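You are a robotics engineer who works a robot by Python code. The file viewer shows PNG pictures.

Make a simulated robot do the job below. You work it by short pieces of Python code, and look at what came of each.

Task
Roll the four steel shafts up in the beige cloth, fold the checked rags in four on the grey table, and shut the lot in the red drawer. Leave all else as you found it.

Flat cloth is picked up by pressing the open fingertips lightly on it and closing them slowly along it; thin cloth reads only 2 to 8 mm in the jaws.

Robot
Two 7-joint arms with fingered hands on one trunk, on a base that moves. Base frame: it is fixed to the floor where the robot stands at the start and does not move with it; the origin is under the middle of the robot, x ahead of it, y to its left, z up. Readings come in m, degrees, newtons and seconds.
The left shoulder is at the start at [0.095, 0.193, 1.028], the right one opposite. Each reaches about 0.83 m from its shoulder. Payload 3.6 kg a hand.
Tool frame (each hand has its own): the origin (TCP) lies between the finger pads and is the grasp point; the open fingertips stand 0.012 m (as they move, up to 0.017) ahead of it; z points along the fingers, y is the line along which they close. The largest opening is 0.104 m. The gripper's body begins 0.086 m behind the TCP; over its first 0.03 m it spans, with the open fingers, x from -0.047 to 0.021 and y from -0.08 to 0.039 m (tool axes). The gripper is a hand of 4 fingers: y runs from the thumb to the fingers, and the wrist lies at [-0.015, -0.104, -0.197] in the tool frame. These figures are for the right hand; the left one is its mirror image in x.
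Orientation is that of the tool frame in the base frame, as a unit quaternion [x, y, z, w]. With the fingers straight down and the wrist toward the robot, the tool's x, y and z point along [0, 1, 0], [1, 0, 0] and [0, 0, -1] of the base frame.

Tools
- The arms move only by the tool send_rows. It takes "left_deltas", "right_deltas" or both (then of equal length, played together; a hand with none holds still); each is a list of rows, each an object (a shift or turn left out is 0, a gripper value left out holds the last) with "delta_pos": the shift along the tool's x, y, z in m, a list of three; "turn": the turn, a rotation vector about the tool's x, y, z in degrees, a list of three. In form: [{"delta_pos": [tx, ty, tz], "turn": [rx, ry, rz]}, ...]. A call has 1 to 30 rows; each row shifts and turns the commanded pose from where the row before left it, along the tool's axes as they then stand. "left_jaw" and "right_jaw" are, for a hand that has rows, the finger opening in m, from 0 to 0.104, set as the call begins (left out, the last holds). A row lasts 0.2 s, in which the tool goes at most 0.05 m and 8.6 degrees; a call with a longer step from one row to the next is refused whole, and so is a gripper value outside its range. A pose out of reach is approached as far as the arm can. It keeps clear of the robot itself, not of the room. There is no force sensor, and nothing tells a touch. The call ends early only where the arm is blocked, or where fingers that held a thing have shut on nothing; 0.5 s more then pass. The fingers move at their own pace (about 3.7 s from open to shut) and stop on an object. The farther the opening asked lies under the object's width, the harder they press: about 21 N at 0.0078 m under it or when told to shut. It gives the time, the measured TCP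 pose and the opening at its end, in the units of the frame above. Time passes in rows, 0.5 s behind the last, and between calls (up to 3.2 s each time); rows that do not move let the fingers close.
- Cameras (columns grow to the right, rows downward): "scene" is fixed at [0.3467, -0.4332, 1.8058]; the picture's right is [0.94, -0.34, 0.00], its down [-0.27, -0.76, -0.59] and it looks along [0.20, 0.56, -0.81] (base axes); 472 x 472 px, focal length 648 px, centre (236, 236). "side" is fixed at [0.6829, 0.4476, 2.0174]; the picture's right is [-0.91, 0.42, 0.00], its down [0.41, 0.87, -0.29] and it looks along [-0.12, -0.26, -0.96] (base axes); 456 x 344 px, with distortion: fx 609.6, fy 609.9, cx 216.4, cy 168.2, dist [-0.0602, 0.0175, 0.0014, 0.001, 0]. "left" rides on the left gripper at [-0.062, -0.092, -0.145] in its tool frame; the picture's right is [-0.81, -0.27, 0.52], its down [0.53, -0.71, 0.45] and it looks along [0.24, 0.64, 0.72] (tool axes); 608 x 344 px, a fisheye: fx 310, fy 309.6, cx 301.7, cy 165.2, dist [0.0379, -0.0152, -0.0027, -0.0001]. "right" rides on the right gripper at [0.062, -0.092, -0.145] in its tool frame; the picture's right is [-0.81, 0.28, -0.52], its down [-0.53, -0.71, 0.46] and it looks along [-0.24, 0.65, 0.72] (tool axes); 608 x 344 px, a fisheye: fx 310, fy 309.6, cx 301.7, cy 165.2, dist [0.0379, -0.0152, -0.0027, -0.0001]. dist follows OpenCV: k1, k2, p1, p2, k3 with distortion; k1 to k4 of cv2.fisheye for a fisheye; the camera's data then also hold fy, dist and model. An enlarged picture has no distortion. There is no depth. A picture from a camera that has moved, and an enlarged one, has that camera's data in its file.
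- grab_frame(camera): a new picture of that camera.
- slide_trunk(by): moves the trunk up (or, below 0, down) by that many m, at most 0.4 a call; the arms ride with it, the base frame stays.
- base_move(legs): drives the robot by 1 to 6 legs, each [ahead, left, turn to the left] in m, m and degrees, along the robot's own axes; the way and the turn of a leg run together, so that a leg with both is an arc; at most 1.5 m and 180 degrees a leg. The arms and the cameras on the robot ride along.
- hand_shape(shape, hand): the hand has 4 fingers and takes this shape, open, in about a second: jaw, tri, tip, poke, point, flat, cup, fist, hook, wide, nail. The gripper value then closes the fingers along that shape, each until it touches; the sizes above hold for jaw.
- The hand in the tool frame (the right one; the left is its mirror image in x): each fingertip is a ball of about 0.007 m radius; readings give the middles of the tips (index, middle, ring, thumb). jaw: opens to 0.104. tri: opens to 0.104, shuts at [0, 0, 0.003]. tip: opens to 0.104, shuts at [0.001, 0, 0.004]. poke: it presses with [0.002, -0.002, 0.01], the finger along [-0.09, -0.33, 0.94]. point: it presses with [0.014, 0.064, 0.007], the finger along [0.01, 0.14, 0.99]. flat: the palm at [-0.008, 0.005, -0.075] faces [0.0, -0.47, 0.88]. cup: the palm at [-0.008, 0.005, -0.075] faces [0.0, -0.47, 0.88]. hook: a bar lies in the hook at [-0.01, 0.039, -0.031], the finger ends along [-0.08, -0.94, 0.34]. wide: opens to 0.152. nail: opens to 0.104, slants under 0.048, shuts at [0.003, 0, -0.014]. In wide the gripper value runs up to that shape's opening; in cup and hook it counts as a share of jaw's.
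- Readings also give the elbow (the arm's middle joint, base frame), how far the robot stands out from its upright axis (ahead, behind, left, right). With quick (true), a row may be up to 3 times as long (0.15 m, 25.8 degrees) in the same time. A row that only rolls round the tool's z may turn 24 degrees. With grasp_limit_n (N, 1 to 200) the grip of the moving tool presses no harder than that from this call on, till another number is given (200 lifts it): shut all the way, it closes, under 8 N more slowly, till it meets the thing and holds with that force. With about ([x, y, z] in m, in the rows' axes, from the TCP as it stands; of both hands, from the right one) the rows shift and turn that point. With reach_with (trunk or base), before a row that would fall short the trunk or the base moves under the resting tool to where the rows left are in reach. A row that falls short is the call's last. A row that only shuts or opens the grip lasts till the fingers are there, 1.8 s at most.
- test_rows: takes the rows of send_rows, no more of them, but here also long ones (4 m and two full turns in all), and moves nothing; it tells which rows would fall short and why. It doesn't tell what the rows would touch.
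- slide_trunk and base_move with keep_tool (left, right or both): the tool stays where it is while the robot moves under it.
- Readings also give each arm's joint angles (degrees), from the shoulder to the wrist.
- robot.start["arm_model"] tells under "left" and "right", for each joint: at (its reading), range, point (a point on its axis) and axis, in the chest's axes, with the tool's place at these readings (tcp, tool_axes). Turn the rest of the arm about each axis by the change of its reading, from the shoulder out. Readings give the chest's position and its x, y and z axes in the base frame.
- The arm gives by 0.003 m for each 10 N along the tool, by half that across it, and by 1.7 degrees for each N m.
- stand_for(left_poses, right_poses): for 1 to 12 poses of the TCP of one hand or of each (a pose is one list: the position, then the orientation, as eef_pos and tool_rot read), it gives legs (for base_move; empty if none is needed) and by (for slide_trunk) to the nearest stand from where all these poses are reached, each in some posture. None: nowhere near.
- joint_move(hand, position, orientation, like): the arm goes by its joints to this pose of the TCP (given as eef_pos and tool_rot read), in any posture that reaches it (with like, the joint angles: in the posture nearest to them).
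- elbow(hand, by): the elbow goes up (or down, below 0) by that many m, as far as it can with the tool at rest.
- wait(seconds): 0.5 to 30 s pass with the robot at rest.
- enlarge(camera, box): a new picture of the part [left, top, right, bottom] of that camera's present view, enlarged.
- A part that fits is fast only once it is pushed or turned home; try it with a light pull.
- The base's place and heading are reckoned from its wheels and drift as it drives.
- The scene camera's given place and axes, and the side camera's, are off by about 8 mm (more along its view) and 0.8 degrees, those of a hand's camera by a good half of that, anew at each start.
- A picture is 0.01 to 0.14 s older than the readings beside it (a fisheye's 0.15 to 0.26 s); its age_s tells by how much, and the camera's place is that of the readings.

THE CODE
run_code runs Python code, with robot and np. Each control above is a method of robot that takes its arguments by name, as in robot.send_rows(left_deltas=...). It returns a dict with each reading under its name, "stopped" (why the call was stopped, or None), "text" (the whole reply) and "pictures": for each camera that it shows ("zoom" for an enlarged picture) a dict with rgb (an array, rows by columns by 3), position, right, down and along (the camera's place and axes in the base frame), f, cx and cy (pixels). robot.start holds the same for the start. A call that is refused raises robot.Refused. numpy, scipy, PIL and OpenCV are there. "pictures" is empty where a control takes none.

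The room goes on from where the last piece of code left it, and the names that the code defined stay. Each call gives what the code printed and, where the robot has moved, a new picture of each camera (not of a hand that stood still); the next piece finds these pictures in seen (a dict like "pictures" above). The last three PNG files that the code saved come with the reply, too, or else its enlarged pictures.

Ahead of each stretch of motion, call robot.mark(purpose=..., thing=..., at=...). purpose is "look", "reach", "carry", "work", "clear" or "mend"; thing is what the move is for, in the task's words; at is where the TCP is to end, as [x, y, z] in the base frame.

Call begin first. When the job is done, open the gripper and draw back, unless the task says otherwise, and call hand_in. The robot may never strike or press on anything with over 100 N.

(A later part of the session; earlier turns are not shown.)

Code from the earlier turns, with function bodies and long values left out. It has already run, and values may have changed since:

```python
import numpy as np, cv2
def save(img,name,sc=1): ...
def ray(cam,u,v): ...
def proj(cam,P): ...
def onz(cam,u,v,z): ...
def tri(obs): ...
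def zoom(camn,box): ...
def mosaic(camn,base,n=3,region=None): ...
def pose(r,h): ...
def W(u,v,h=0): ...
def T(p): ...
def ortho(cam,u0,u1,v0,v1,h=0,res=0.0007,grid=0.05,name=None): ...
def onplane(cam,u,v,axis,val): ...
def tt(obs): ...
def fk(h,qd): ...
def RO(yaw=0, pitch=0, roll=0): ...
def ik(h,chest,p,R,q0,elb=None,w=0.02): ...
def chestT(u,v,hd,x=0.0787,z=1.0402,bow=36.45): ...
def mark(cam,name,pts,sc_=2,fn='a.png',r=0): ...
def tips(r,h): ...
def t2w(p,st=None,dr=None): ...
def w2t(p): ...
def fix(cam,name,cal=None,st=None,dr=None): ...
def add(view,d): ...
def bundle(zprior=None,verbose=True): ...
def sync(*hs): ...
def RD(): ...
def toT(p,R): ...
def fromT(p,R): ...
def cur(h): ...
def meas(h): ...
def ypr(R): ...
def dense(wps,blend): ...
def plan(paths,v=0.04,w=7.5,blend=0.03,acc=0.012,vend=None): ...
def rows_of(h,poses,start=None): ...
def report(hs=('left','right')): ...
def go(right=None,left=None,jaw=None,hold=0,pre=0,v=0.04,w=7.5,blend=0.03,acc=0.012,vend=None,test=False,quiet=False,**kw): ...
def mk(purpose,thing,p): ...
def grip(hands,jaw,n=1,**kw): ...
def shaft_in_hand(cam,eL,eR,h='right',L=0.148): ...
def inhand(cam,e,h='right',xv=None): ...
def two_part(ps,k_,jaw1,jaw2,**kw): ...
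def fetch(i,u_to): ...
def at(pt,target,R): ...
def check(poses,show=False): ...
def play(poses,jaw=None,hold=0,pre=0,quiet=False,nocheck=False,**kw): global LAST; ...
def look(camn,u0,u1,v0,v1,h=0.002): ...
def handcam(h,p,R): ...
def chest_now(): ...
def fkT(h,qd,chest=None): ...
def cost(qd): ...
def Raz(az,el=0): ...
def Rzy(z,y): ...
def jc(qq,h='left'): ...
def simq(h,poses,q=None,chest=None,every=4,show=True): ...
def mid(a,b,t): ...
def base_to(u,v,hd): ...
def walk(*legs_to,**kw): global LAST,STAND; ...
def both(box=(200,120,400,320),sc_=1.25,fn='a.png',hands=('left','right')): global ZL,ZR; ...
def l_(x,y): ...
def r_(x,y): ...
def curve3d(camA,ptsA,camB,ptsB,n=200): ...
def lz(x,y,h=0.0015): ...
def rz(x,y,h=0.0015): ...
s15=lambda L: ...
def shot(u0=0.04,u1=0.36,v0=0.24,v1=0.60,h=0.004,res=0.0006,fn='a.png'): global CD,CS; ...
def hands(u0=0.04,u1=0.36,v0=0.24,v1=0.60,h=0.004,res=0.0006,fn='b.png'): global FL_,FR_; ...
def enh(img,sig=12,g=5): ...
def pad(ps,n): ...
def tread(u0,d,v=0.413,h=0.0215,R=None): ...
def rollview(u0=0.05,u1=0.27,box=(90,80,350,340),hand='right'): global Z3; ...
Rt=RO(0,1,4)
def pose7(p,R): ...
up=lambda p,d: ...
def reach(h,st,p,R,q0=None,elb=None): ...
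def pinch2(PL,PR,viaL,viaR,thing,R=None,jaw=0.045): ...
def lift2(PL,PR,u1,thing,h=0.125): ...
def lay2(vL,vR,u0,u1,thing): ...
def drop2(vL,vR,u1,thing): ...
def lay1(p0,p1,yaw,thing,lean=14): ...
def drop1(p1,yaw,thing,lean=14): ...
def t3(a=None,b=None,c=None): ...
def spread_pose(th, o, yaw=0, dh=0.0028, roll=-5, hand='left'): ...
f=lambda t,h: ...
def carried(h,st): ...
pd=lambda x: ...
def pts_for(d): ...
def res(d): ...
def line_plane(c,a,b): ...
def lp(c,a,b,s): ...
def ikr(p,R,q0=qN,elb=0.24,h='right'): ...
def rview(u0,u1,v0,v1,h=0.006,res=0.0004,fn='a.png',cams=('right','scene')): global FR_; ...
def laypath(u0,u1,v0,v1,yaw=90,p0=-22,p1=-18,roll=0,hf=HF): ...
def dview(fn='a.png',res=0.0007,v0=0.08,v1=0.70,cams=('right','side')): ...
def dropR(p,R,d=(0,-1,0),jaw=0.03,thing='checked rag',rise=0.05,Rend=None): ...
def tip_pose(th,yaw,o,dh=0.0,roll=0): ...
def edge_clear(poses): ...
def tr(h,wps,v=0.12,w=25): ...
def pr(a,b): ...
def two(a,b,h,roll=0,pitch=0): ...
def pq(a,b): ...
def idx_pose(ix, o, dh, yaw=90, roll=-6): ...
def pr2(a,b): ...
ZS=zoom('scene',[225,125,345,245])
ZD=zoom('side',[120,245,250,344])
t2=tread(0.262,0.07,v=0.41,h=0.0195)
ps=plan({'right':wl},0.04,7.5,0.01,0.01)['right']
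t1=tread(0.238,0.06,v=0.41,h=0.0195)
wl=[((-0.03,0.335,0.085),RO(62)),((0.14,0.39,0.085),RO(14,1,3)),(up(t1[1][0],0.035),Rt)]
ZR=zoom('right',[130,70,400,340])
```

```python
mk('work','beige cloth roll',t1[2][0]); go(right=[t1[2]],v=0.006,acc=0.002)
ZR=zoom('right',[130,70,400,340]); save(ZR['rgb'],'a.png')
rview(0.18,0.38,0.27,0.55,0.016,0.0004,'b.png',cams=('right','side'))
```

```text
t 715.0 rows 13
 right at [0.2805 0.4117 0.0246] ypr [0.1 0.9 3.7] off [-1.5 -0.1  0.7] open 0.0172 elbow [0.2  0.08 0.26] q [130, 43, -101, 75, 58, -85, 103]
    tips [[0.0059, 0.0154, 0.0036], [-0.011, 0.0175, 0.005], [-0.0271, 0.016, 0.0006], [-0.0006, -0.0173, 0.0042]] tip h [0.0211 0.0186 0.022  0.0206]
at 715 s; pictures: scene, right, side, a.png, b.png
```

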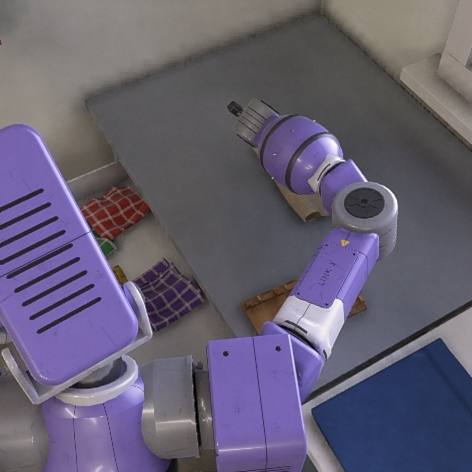

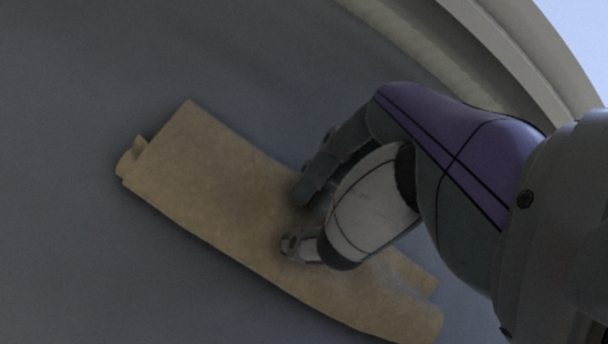

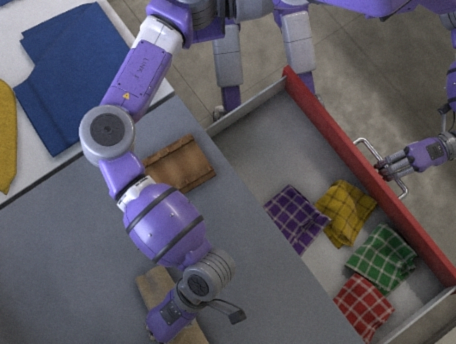

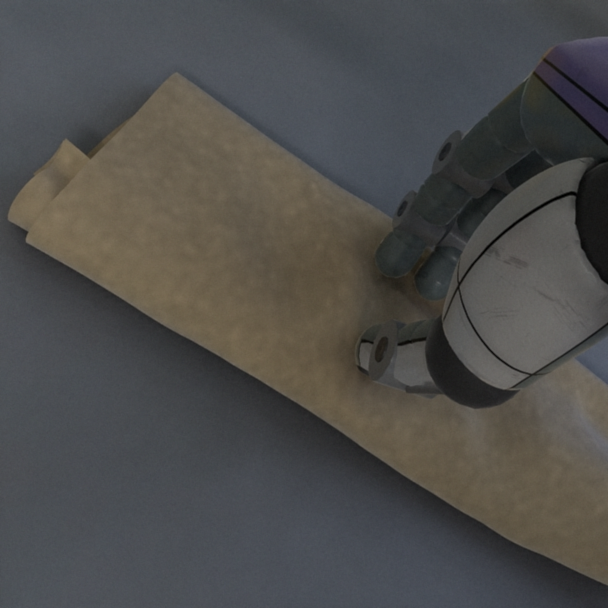

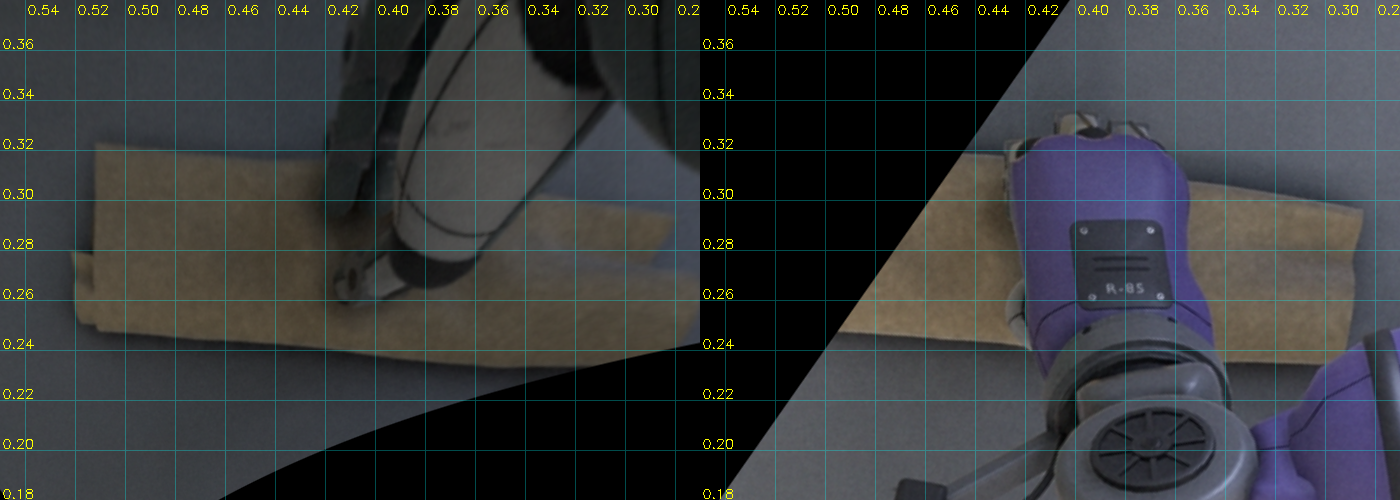

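```python
ZS=zoom('scene',[275,175,345,245]); ZR=zoom('right',[100,90,220,210]); ZR2=zoom('right',[360,230,470,340]); ZL=zoom('left',[230,50,370,150])
save(np.hstack([cv2.resize(z['rgb'],(600,600)) for z in (ZS,ZR,ZR2)]),'a.png'); save(ZL['rgb'],'b.png',1.5)
```

```text
at 715 s; pictures: a.png, b.png
```

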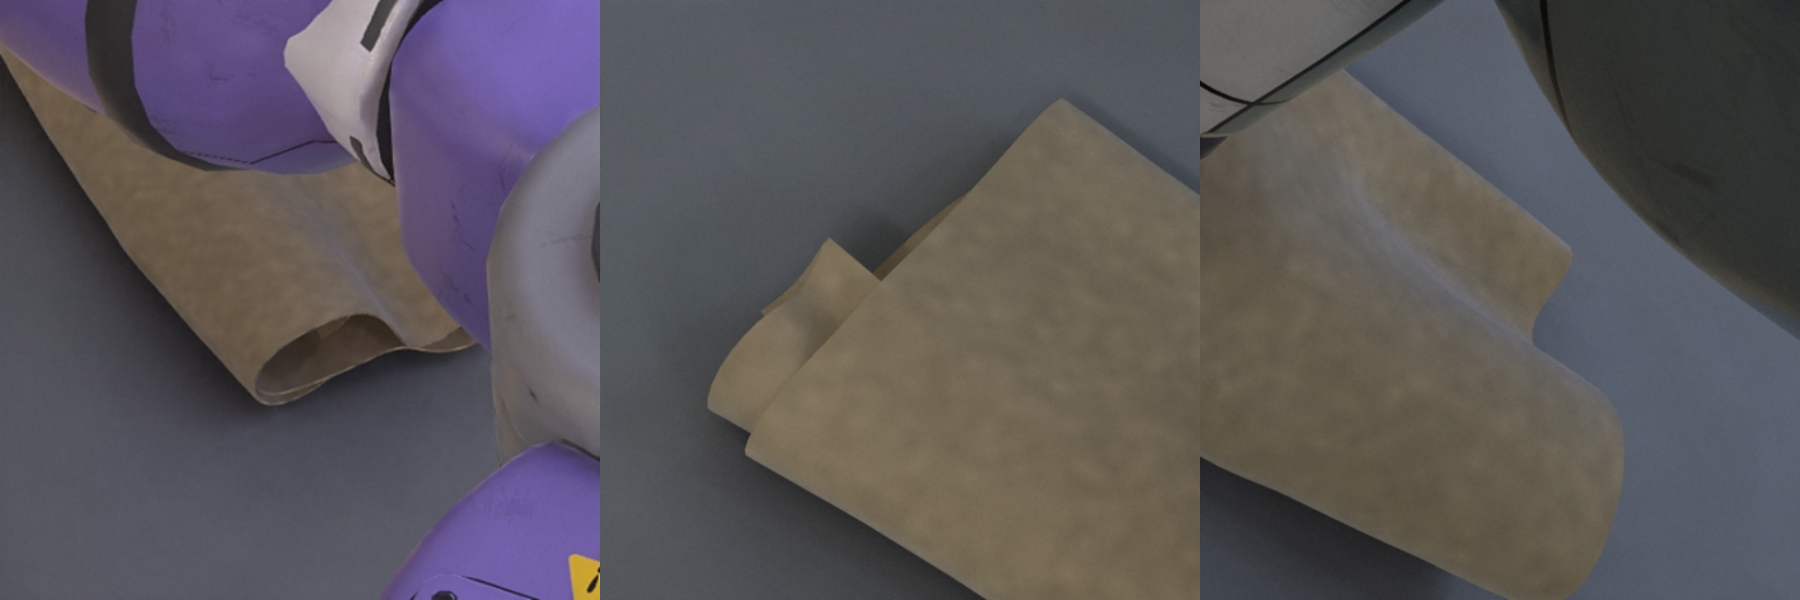

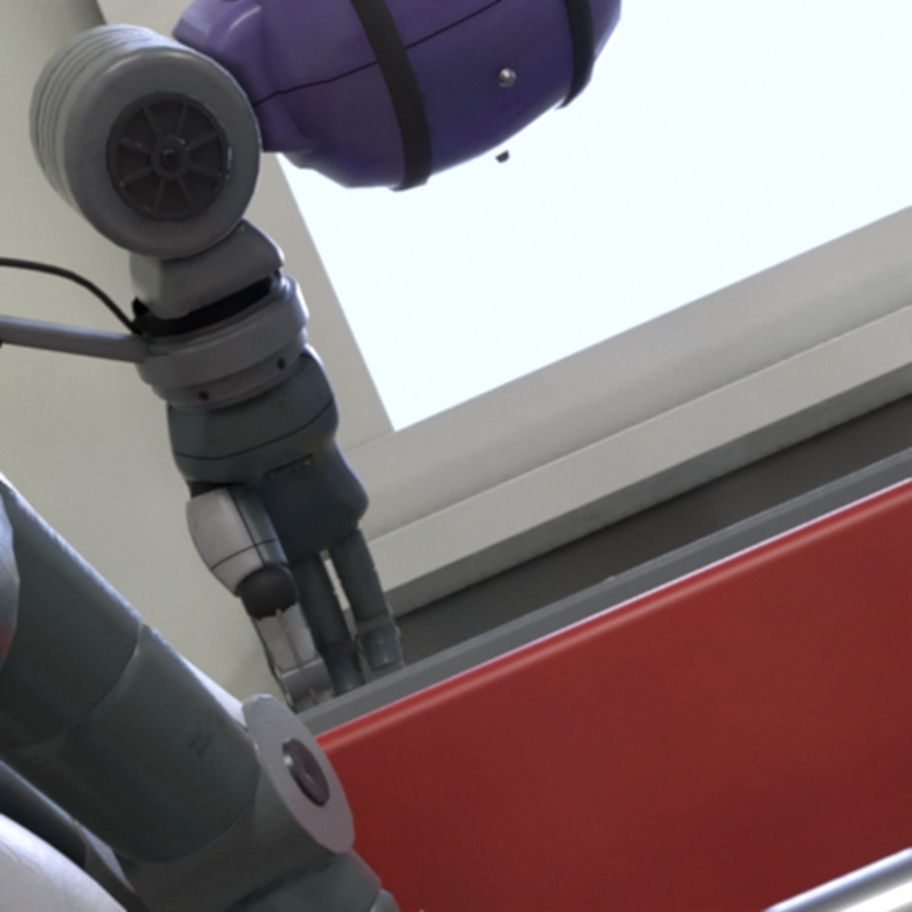

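```python
p,R=cur('right'); R2=RO(-1,-0.5,3)
wl=[(p+[0.015,-0.001,-0.0005],R2),(p+[0.06,-0.003,-0.0005],R2)]
mk('work','beige cloth roll',wl[-1][0]); go(right=wl,v=0.006,acc=0.002,blend=0.005)
ZS=zoom('scene',[285,165,355,235]); ZR=zoom('right',[70,110,210,250]); ZD=zoom('side',[105,265,205,344])
save(np.hstack([cv2.resize(z['rgb'],(600,600)) for z in (ZS,ZR,ZD)]),'a.png')
rview(0.22,0.42,0.27,0.55,0.016,0.0004,'b.png',cams=('right','side'))
```

```text
t 718.2 rows 13
 right at [0.342  0.4078 0.0247] ypr [-1.  -0.1  3.1] off [-0.  -0.9  1.3] open 0.0164 elbow [0.2  0.09 0.26] q [129, 42, -101, 62, 59, -79, 94]
    tips [[0.0059, 0.0154, 0.0036], [-0.0114, 0.0162, 0.0043], [-0.0271, 0.016, 0.0006], [0.0005, -0.0139, 0.0034]] tip h [0.0214 0.0198 0.0227 0.0213]
at 719 s; pictures: scene, right, side, a.png, b.png
```

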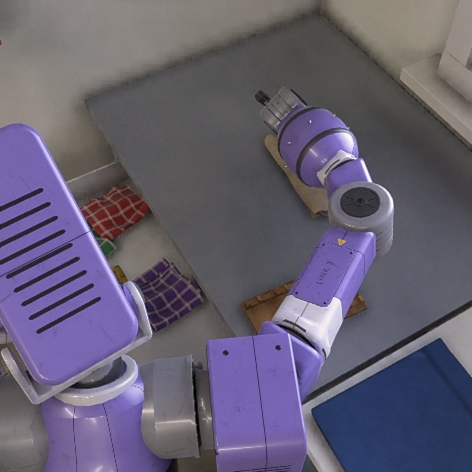

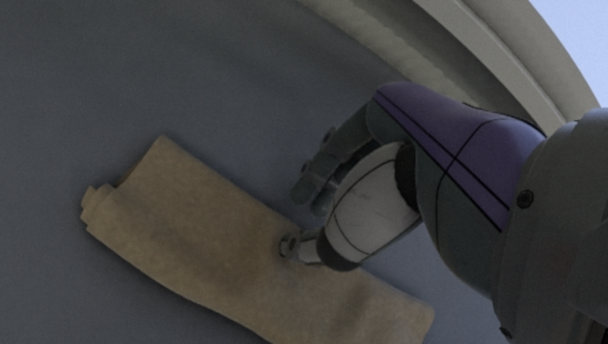

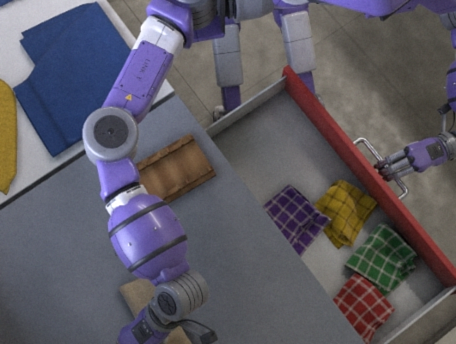

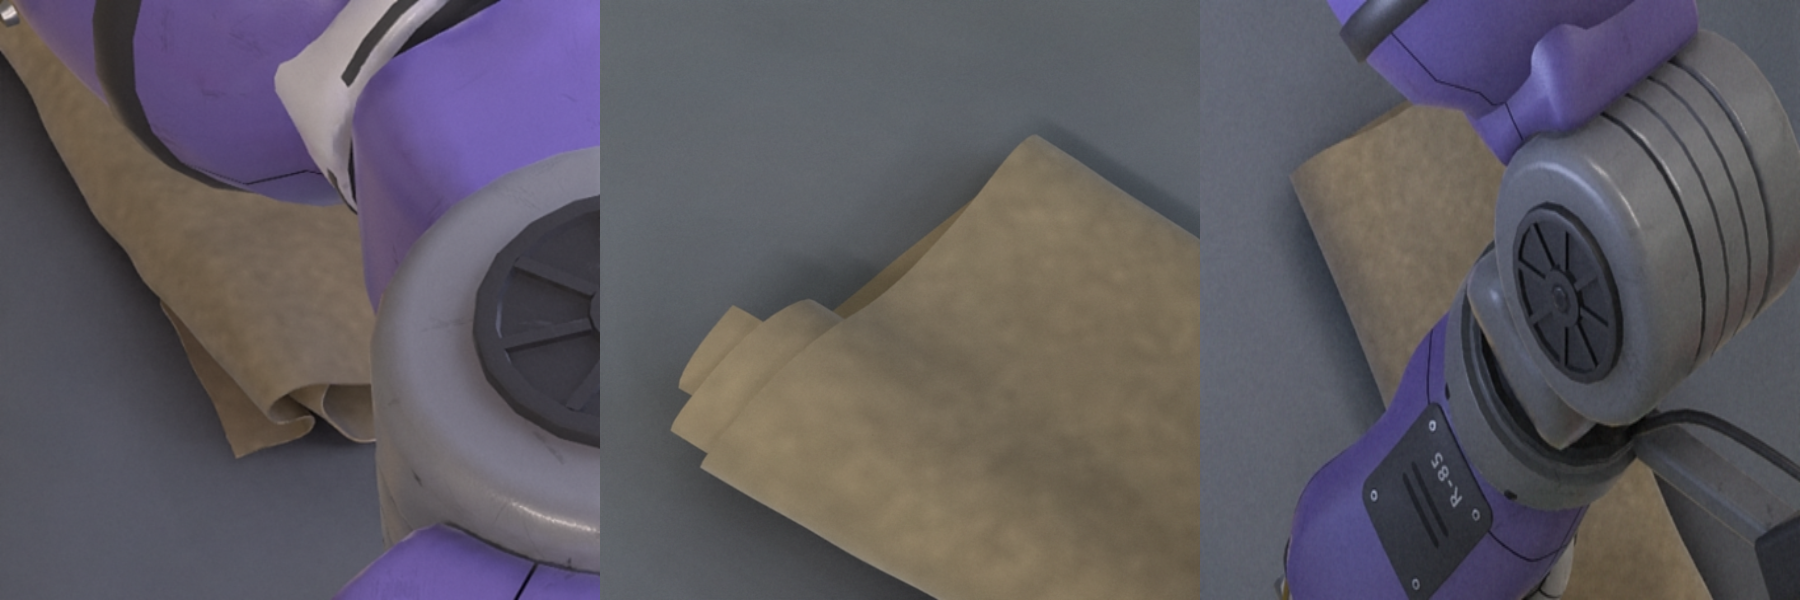

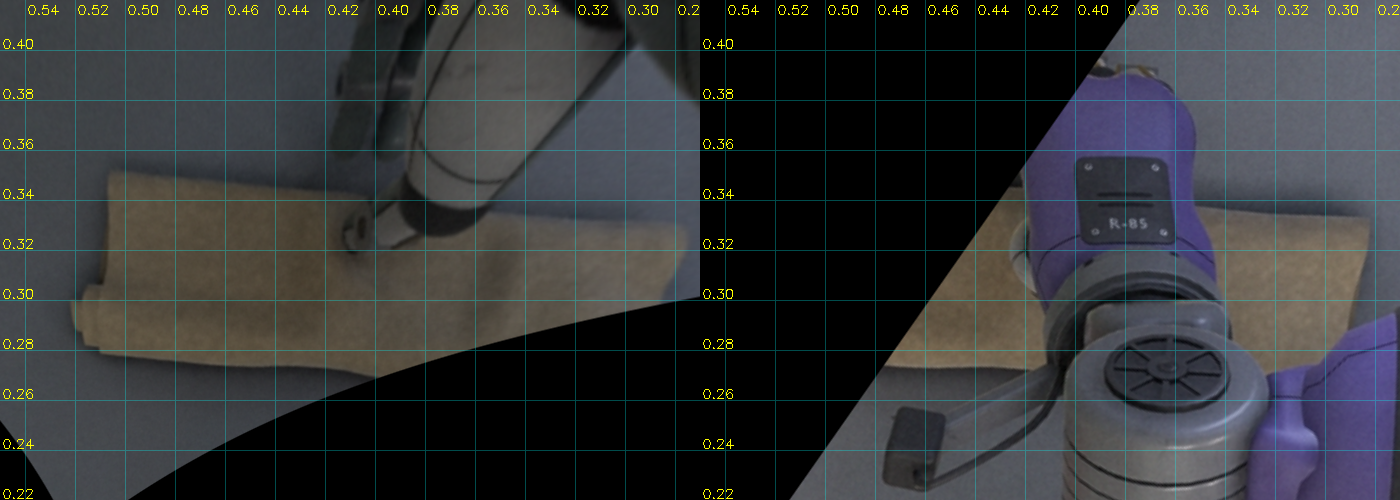

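```python
p,R=cur('right')
wl=[(up(p,0.03),R),((0.275,0.41,0.095),RO(-4,0,3))]
mk('reach','beige cloth roll',wl[-1][0]); go(right=wl,v=0.02,acc=0.005,blend=0.02)
ZS=zoom('scene',[280,165,350,235]); ZR=zoom('right',[140,90,320,270]); ZD=zoom('side',[105,265,205,344])
save(np.hstack([cv2.resize(z['rgb'],(600,600)) for z in (ZS,ZR,ZD)]),'a.png')
rview(0.22,0.40,0.26,0.55,0.016,0.0004,'b.png',cams=('right','side'))
save(enh(ZR['rgb'],25,3),'c.png',1.5)
```

```text
t 721.9 rows 10
 right at [0.2744 0.4097 0.0941] ypr [-4.1  0.2  3.3] off [-0.6 -0.3 -0.9] open 0.0179 elbow [0.19 0.09 0.29] q [137, 41, -100, 74, 62, -94, 102]
    tips [[0.0059, 0.0154, 0.0036], [-0.0114, 0.0162, 0.0043], [-0.0271, 0.016, 0.0006], [-0.0004, -0.0172, 0.0027]] tip h [0.0908 0.0891 0.0919 0.0914]
at 724 s; pictures: scene, right, side, a.png, b.png, c.png
```

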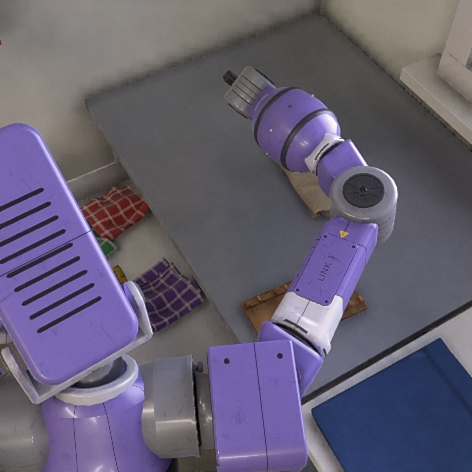

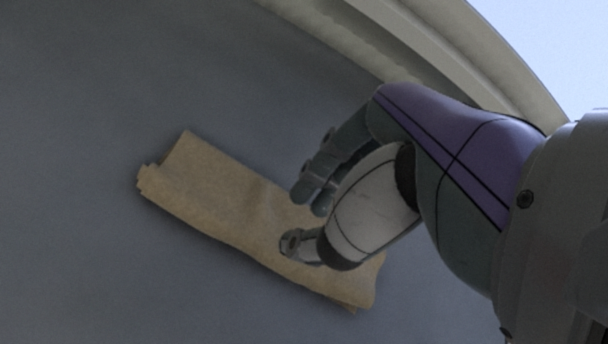

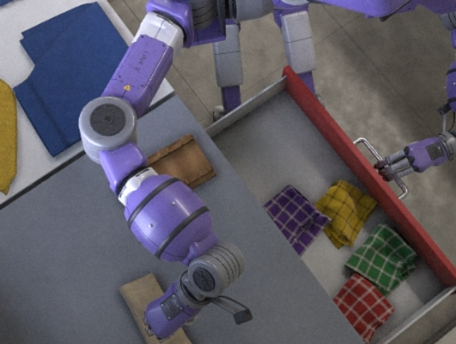

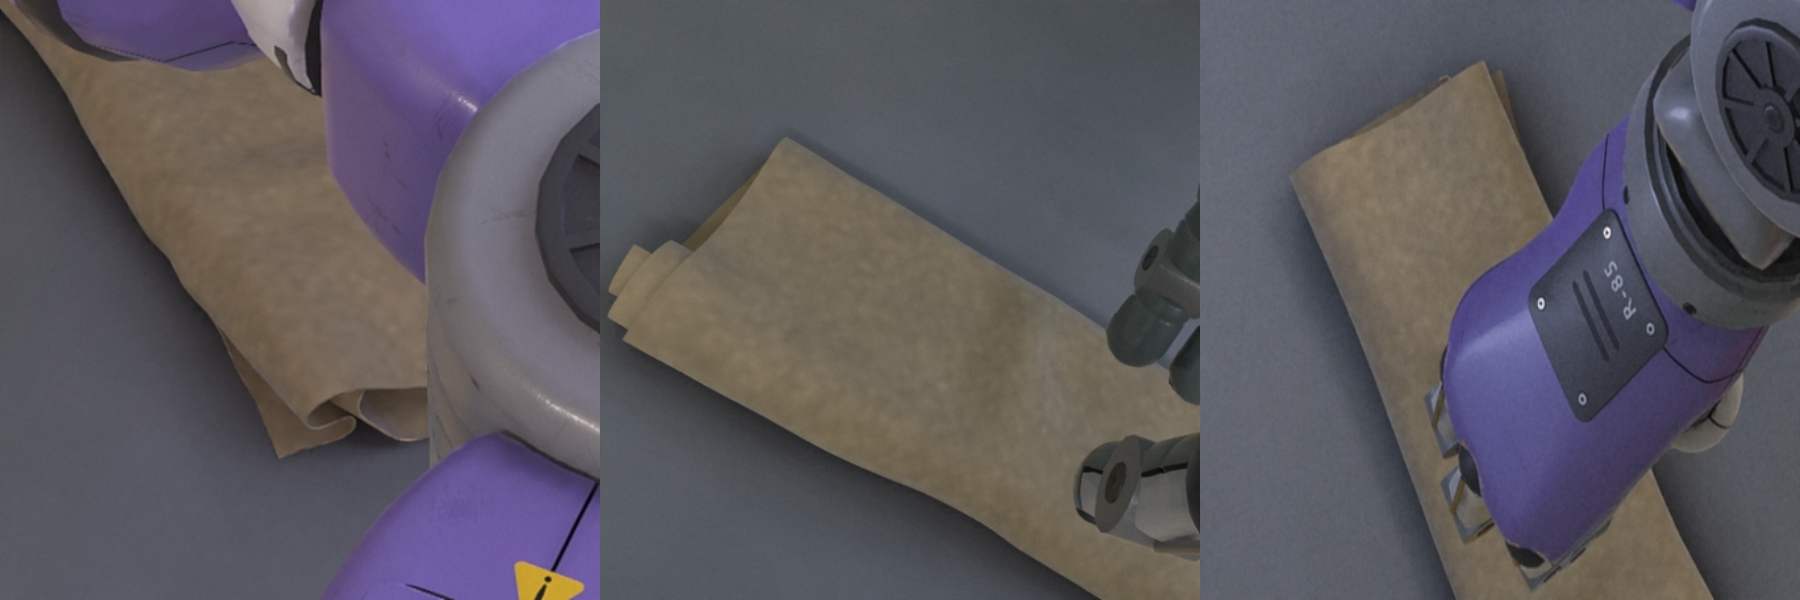

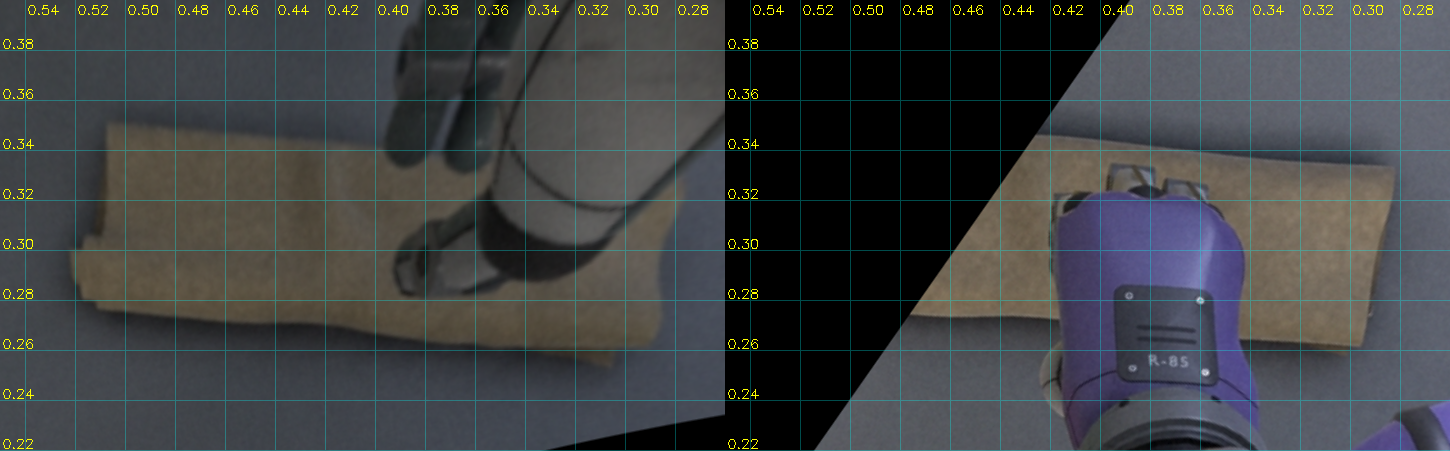

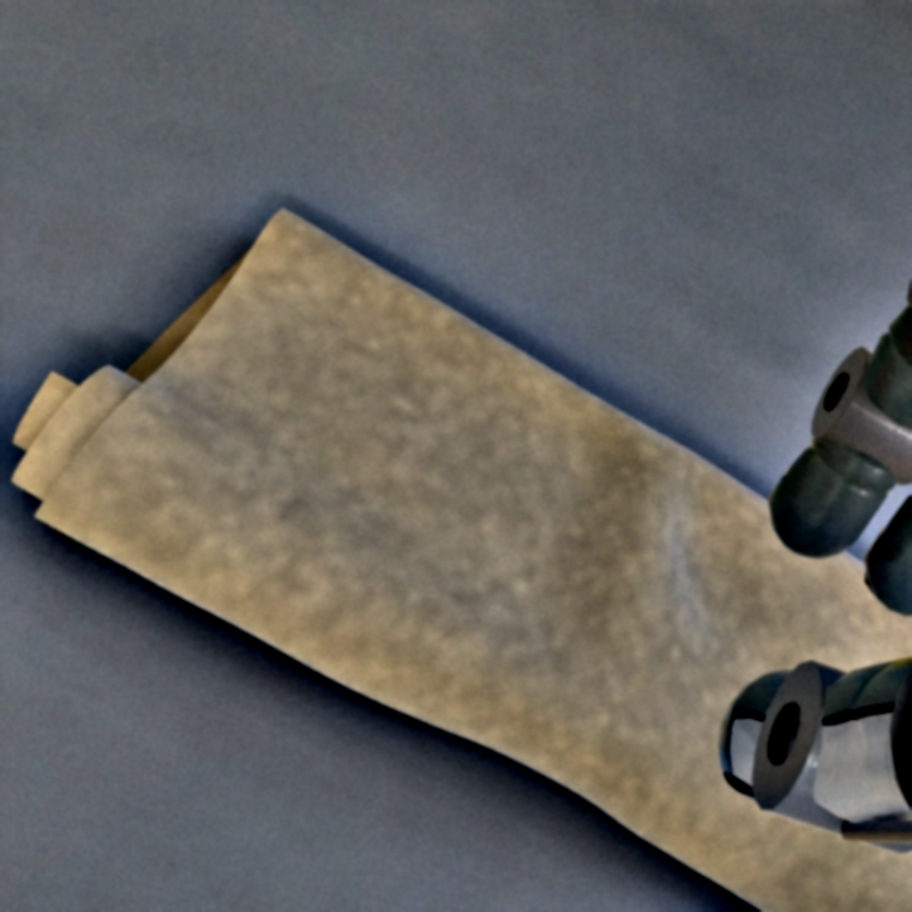

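```python
Rb=RO(-4,0,2); F6=np.array([-0.002,0.0372,0.004])
b0=at(F6,(0.335,0.405,0.019),Rb); b1=at(F6,(0.335-0.042,0.408,0.019),Rb); b2=at(F6,(0.335-0.08,0.4105,0.019),Rb)
mk('reach','beige cloth roll',b0[0]); go(right=[(up(b0[0],0.025)+[0.002,0,0],Rb),b0],jaw=0.06,v=0.009,acc=0.004,vend=0.002,blend=0.015)
mk('work','beige cloth roll',b1[0]); go(right=[b1],v=0.006,acc=0.002)
ZS=zoom('scene',[275,165,345,235]); ZR=zoom('right',[100,60,240,200]); ZD=zoom('side',[115,255,215,334])
save(np.hstack([cv2.resize(z['rgb'],(600,600)) for z in (ZS,ZR,ZD)]),'a.png')
rview(0.20,0.38,0.26,0.55,0.016,0.0004,'b.png',cams=('right','side'))
```

```text
t 727.7 rows 12
 right at [0.2973 0.4095 0.0253] ypr [-4.1 -0.   2.2] off [-0.7  0.1  2.2] open 0.0593 elbow [0.19 0.09 0.26] q [130, 40, -102, 69, 59, -86, 103]
    tips [[0.0057, 0.0369, 0.0037], [-0.0115, 0.0371, 0.0024], [-0.0264, 0.0373, 0.0002], [0.0003, -0.0385, 0.0028]] tip h [0.0218 0.0225 0.0241 0.0225]
t 730.5 rows 10
 right at [0.2561 0.4127 0.0251] ypr [-4.1 -0.2  2.2] off [0.1 0.3 2. ] open 0.0585 elbow [0.19 0.1  0.26] q [130, 39, -101, 76, 59, -91, 109]
    tips [[0.0057, 0.0369, 0.0037], [-0.011, 0.0322, 0.0029], [-0.0264, 0.0373, 0.0002], [0.0003, -0.0385, 0.0028]] tip h [0.0217 0.0219 0.024  0.0222]
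at 733 s; pictures: scene, right, side, a.png, b.png
```

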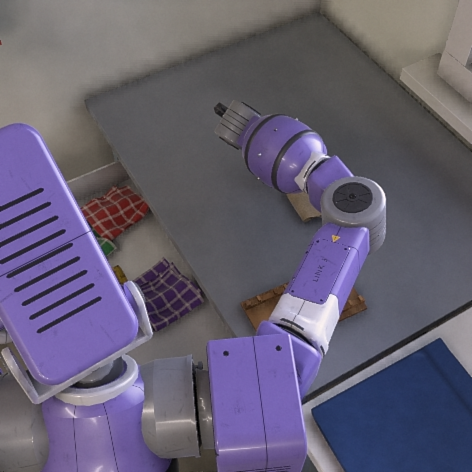

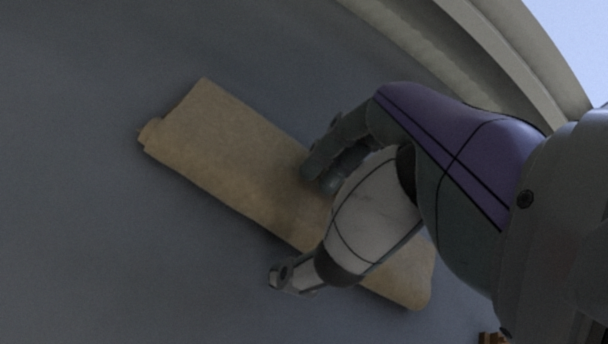

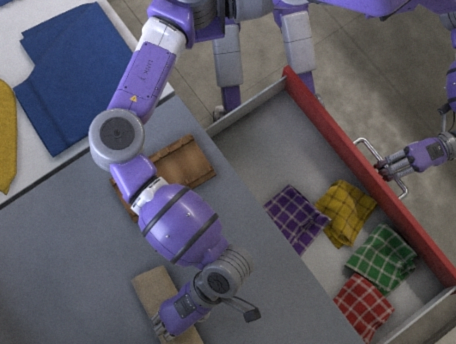

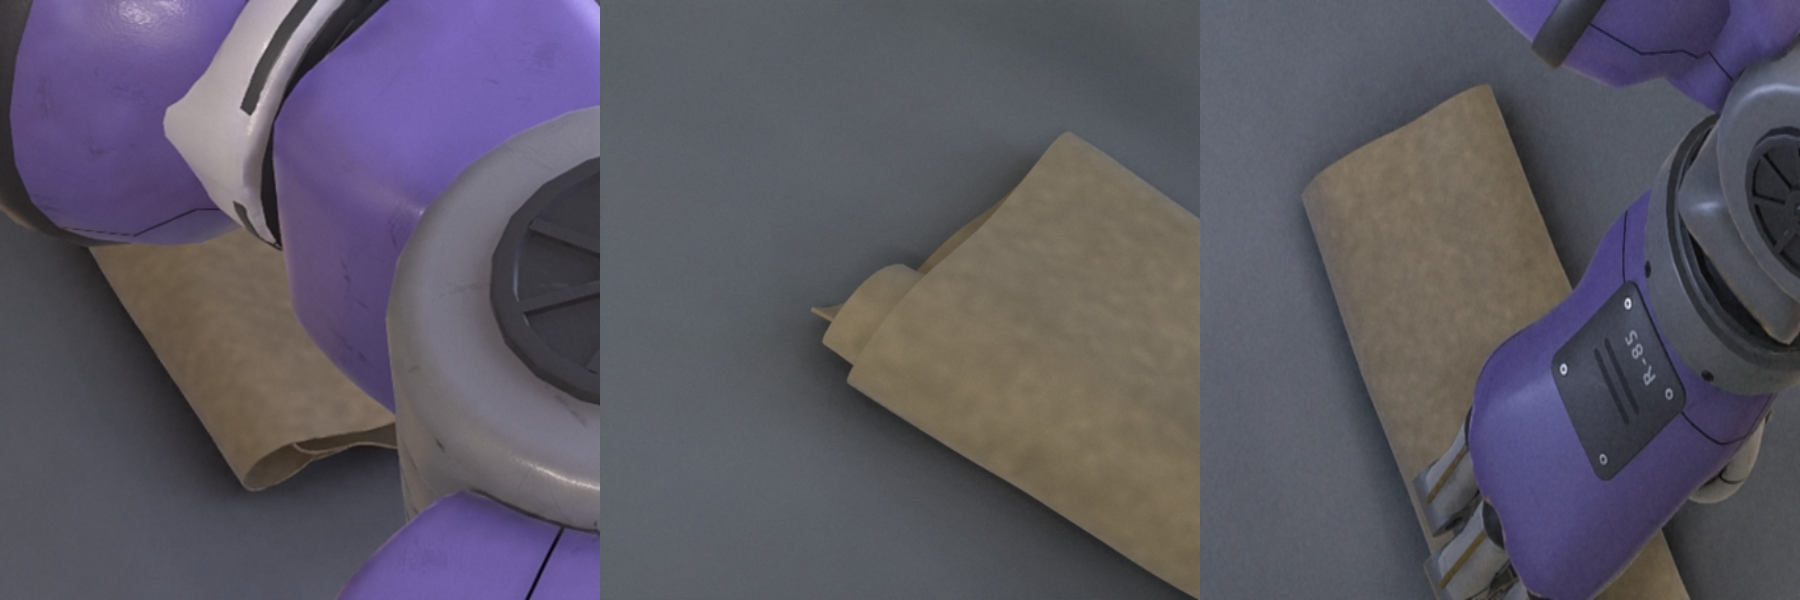

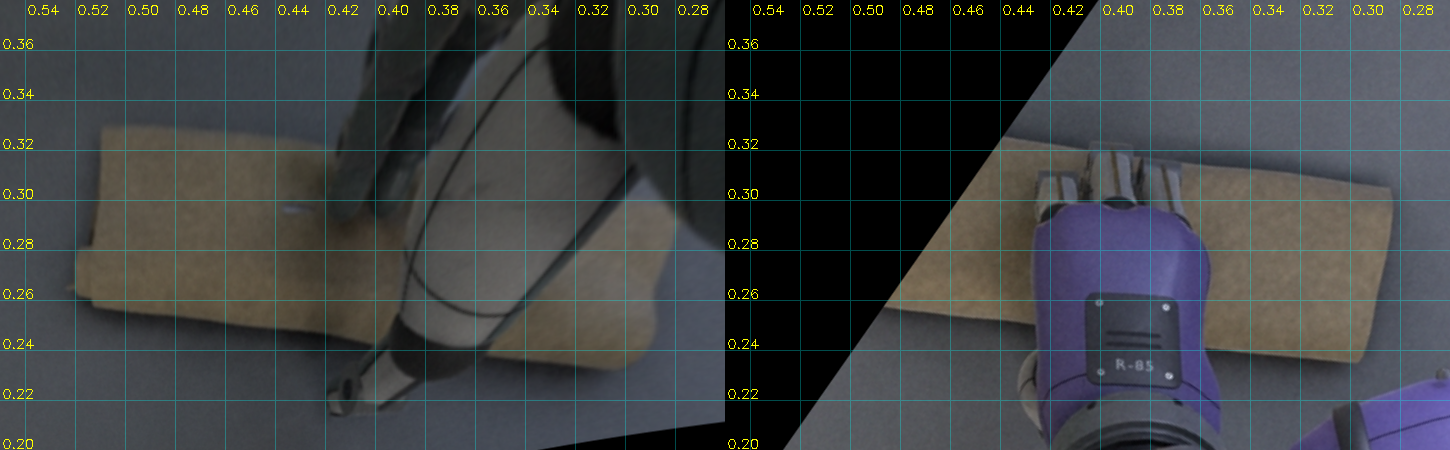

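```python
mk('work','beige cloth roll',b2[0]); go(right=[b2],v=0.006,acc=0.002)
ZS=zoom('scene',[275,170,345,240]); ZR=zoom('right',[110,40,250,180]); ZD=zoom('side',[125,250,225,329])
save(np.hstack([cv2.resize(z['rgb'],(600,600)) for z in (ZS,ZR,ZD)]),'a.png')
rview(0.17,0.35,0.26,0.55,0.016,0.0004,'b.png',cams=('right','side'))
save(enh(zoom('right',[140,50,380,290])['rgb'],25,2.5),'c.png',1.5)
```

```text
t 736.0 rows 10
 right at [0.2197 0.4143 0.0241] ypr [-4.1 -0.3  2.1] off [ 1.7 -0.7  1. ] open 0.0611 elbow [0.18 0.11 0.26] q [131, 38, -102, 81, 60, -94, 114]
    tips [[0.0061, 0.0387, 0.0037], [-0.0115, 0.0387, 0.0035], [-0.0264, 0.0373, 0.0002], [0.0003, -0.0385, 0.0028]] tip h [0.0208 0.0204 0.0231 0.0211]
at 737 s; pictures: scene, right, side, a.png, b.png, c.png
```

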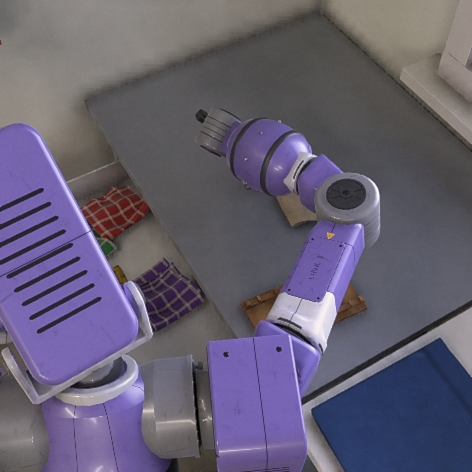

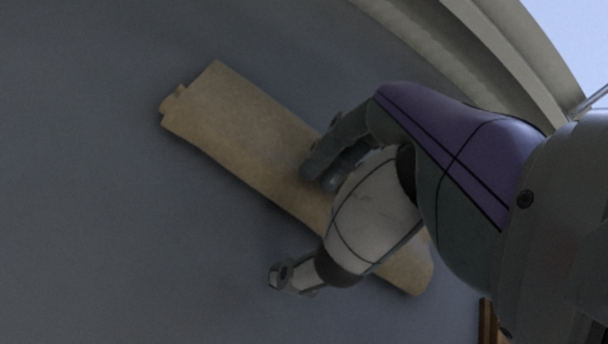

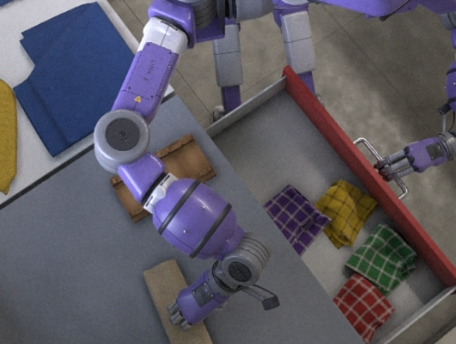

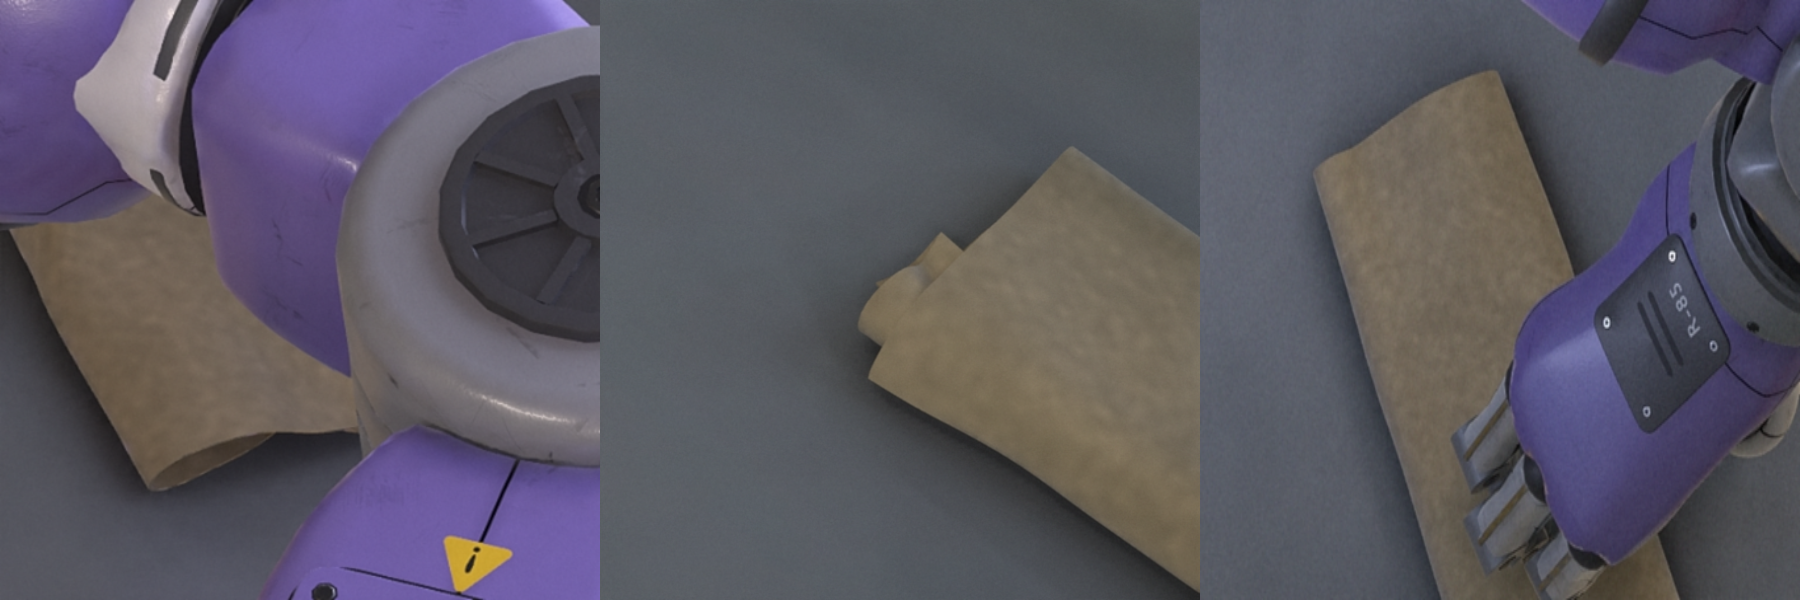

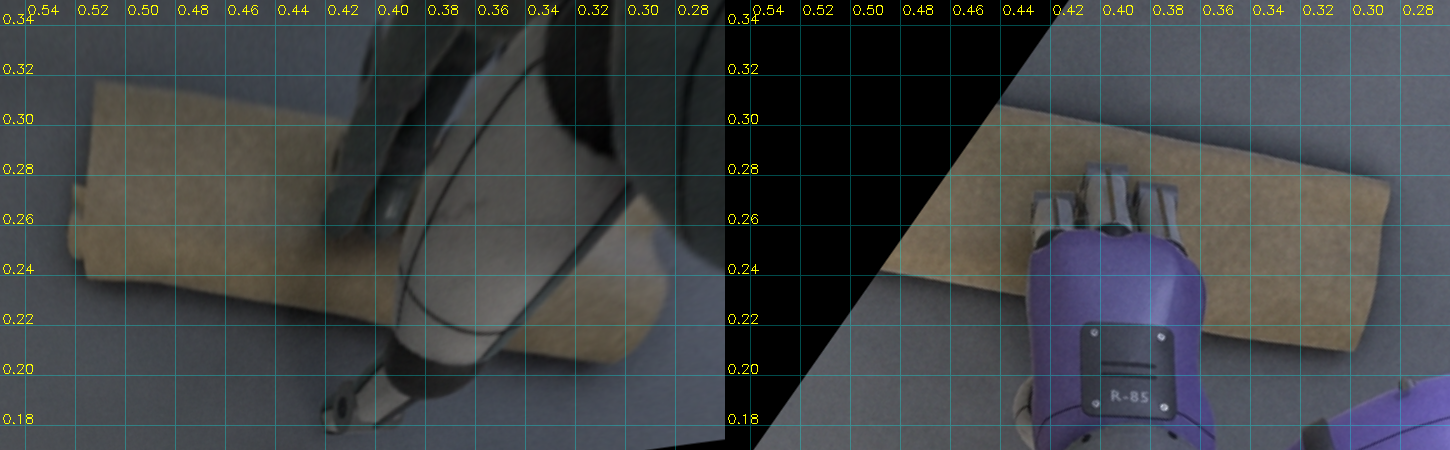

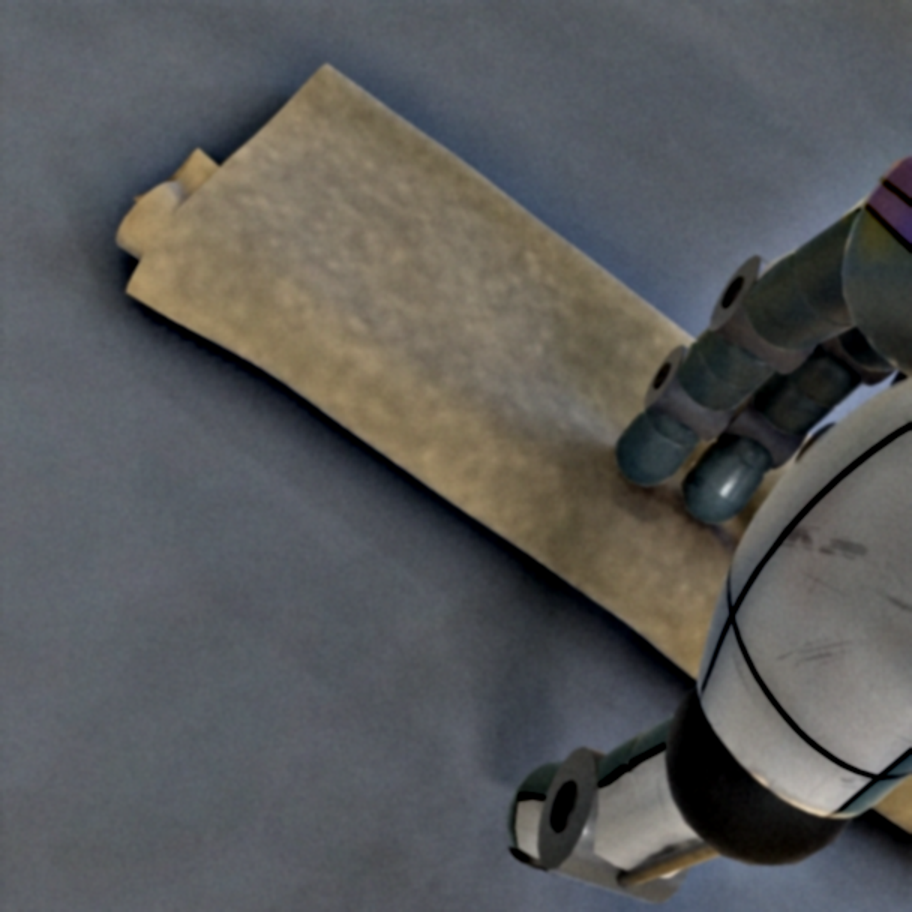

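```python
Rg=RO(-9,-3.5,1.5); F3=np.array([-0.002,0.0242,0.0038])
g0=at(F3,(0.2565,0.4085,0.0285),Rg); g1=at(F3,(0.256,0.4085,0.021),Rg); g2=at(F3,(0.2475,0.410,0.0078),Rg)
print(g0[0],g2[0])
p,R=cur('right')
mk('reach','beige cloth roll',g2[0])
go(right=[(up(p,0.009),R)],v=0.005,acc=0.004)
go(right=[g0],jaw=0.034,v=0.004,acc=0.003,hold=1)
go(right=[g1,g2],v=0.003,acc=0.002,blend=0.003)
ZS=zoom('scene',[270,175,340,245]); ZR=zoom('right',[110,40,250,180]); ZD=zoom('side',[125,245,225,324])
save(np.hstack([cv2.resize(z['rgb'],(600,600)) for z in (ZS,ZR,ZD)]),'a.png')
rview(0.17,0.35,0.26,0.55,0.014,0.0004,'b.png',cams=('right','side'))
save(zoom('right',[150,70,390,310])['rgb'],'c.png',1.5)
```

```text
[0.2327 0.4142 0.0309] [0.2237 0.4157 0.0102]
t 737.7 rows 3
 right at [0.2178 0.4149 0.0309] ypr [-4.1  0.2  2.1] off [-0.2 -0.1 -1.2] open 0.0595 elbow [0.18 0.11 0.26] q [131, 38, -102, 81, 61, -95, 114]
    tips [[0.0064, 0.0371, 0.0043], [-0.0112, 0.0363, 0.0039], [-0.0264, 0.0373, 0.0002], [0.0003, -0.0385, 0.0028]] tip h [0.0267 0.0264 0.0296 0.0283]
t 739.4 rows 6
 right at [0.2327 0.414  0.03  ] ypr [-8.9 -3.4  1.4] off [-0.  -0.2 -0.9] open 0.033 elbow [0.18 0.12 0.26] q [131, 35, -103, 77, 59, -98, 116]
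    tips [[0.0054, 0.0241, 0.004], [-0.0112, 0.0243, 0.0039], [-0.0266, 0.0251, 0.0005], [0.0001, -0.0254, 0.0036]] tip h [0.0276 0.0273 0.0303 0.0249]
t 741.9 rows 10
 right at [0.2247 0.4172 0.0228] ypr [-9.1 -4.9  2.1] off [ 1.   1.5 12.6] open 0.0315 elbow [0.17 0.12 0.26] q [129, 34, -103, 77, 57, -98, 118]
    tips [[0.0061, 0.0275, 0.0041], [-0.0114, 0.022, 0.0034], [-0.027, 0.0254, 0.0005], [0.0001, -0.0254, 0.0036]] tip h [0.0213 0.0209 0.0235 0.0171]
at 745 s; pictures: scene, right, side, a.png, b.png, c.png
```

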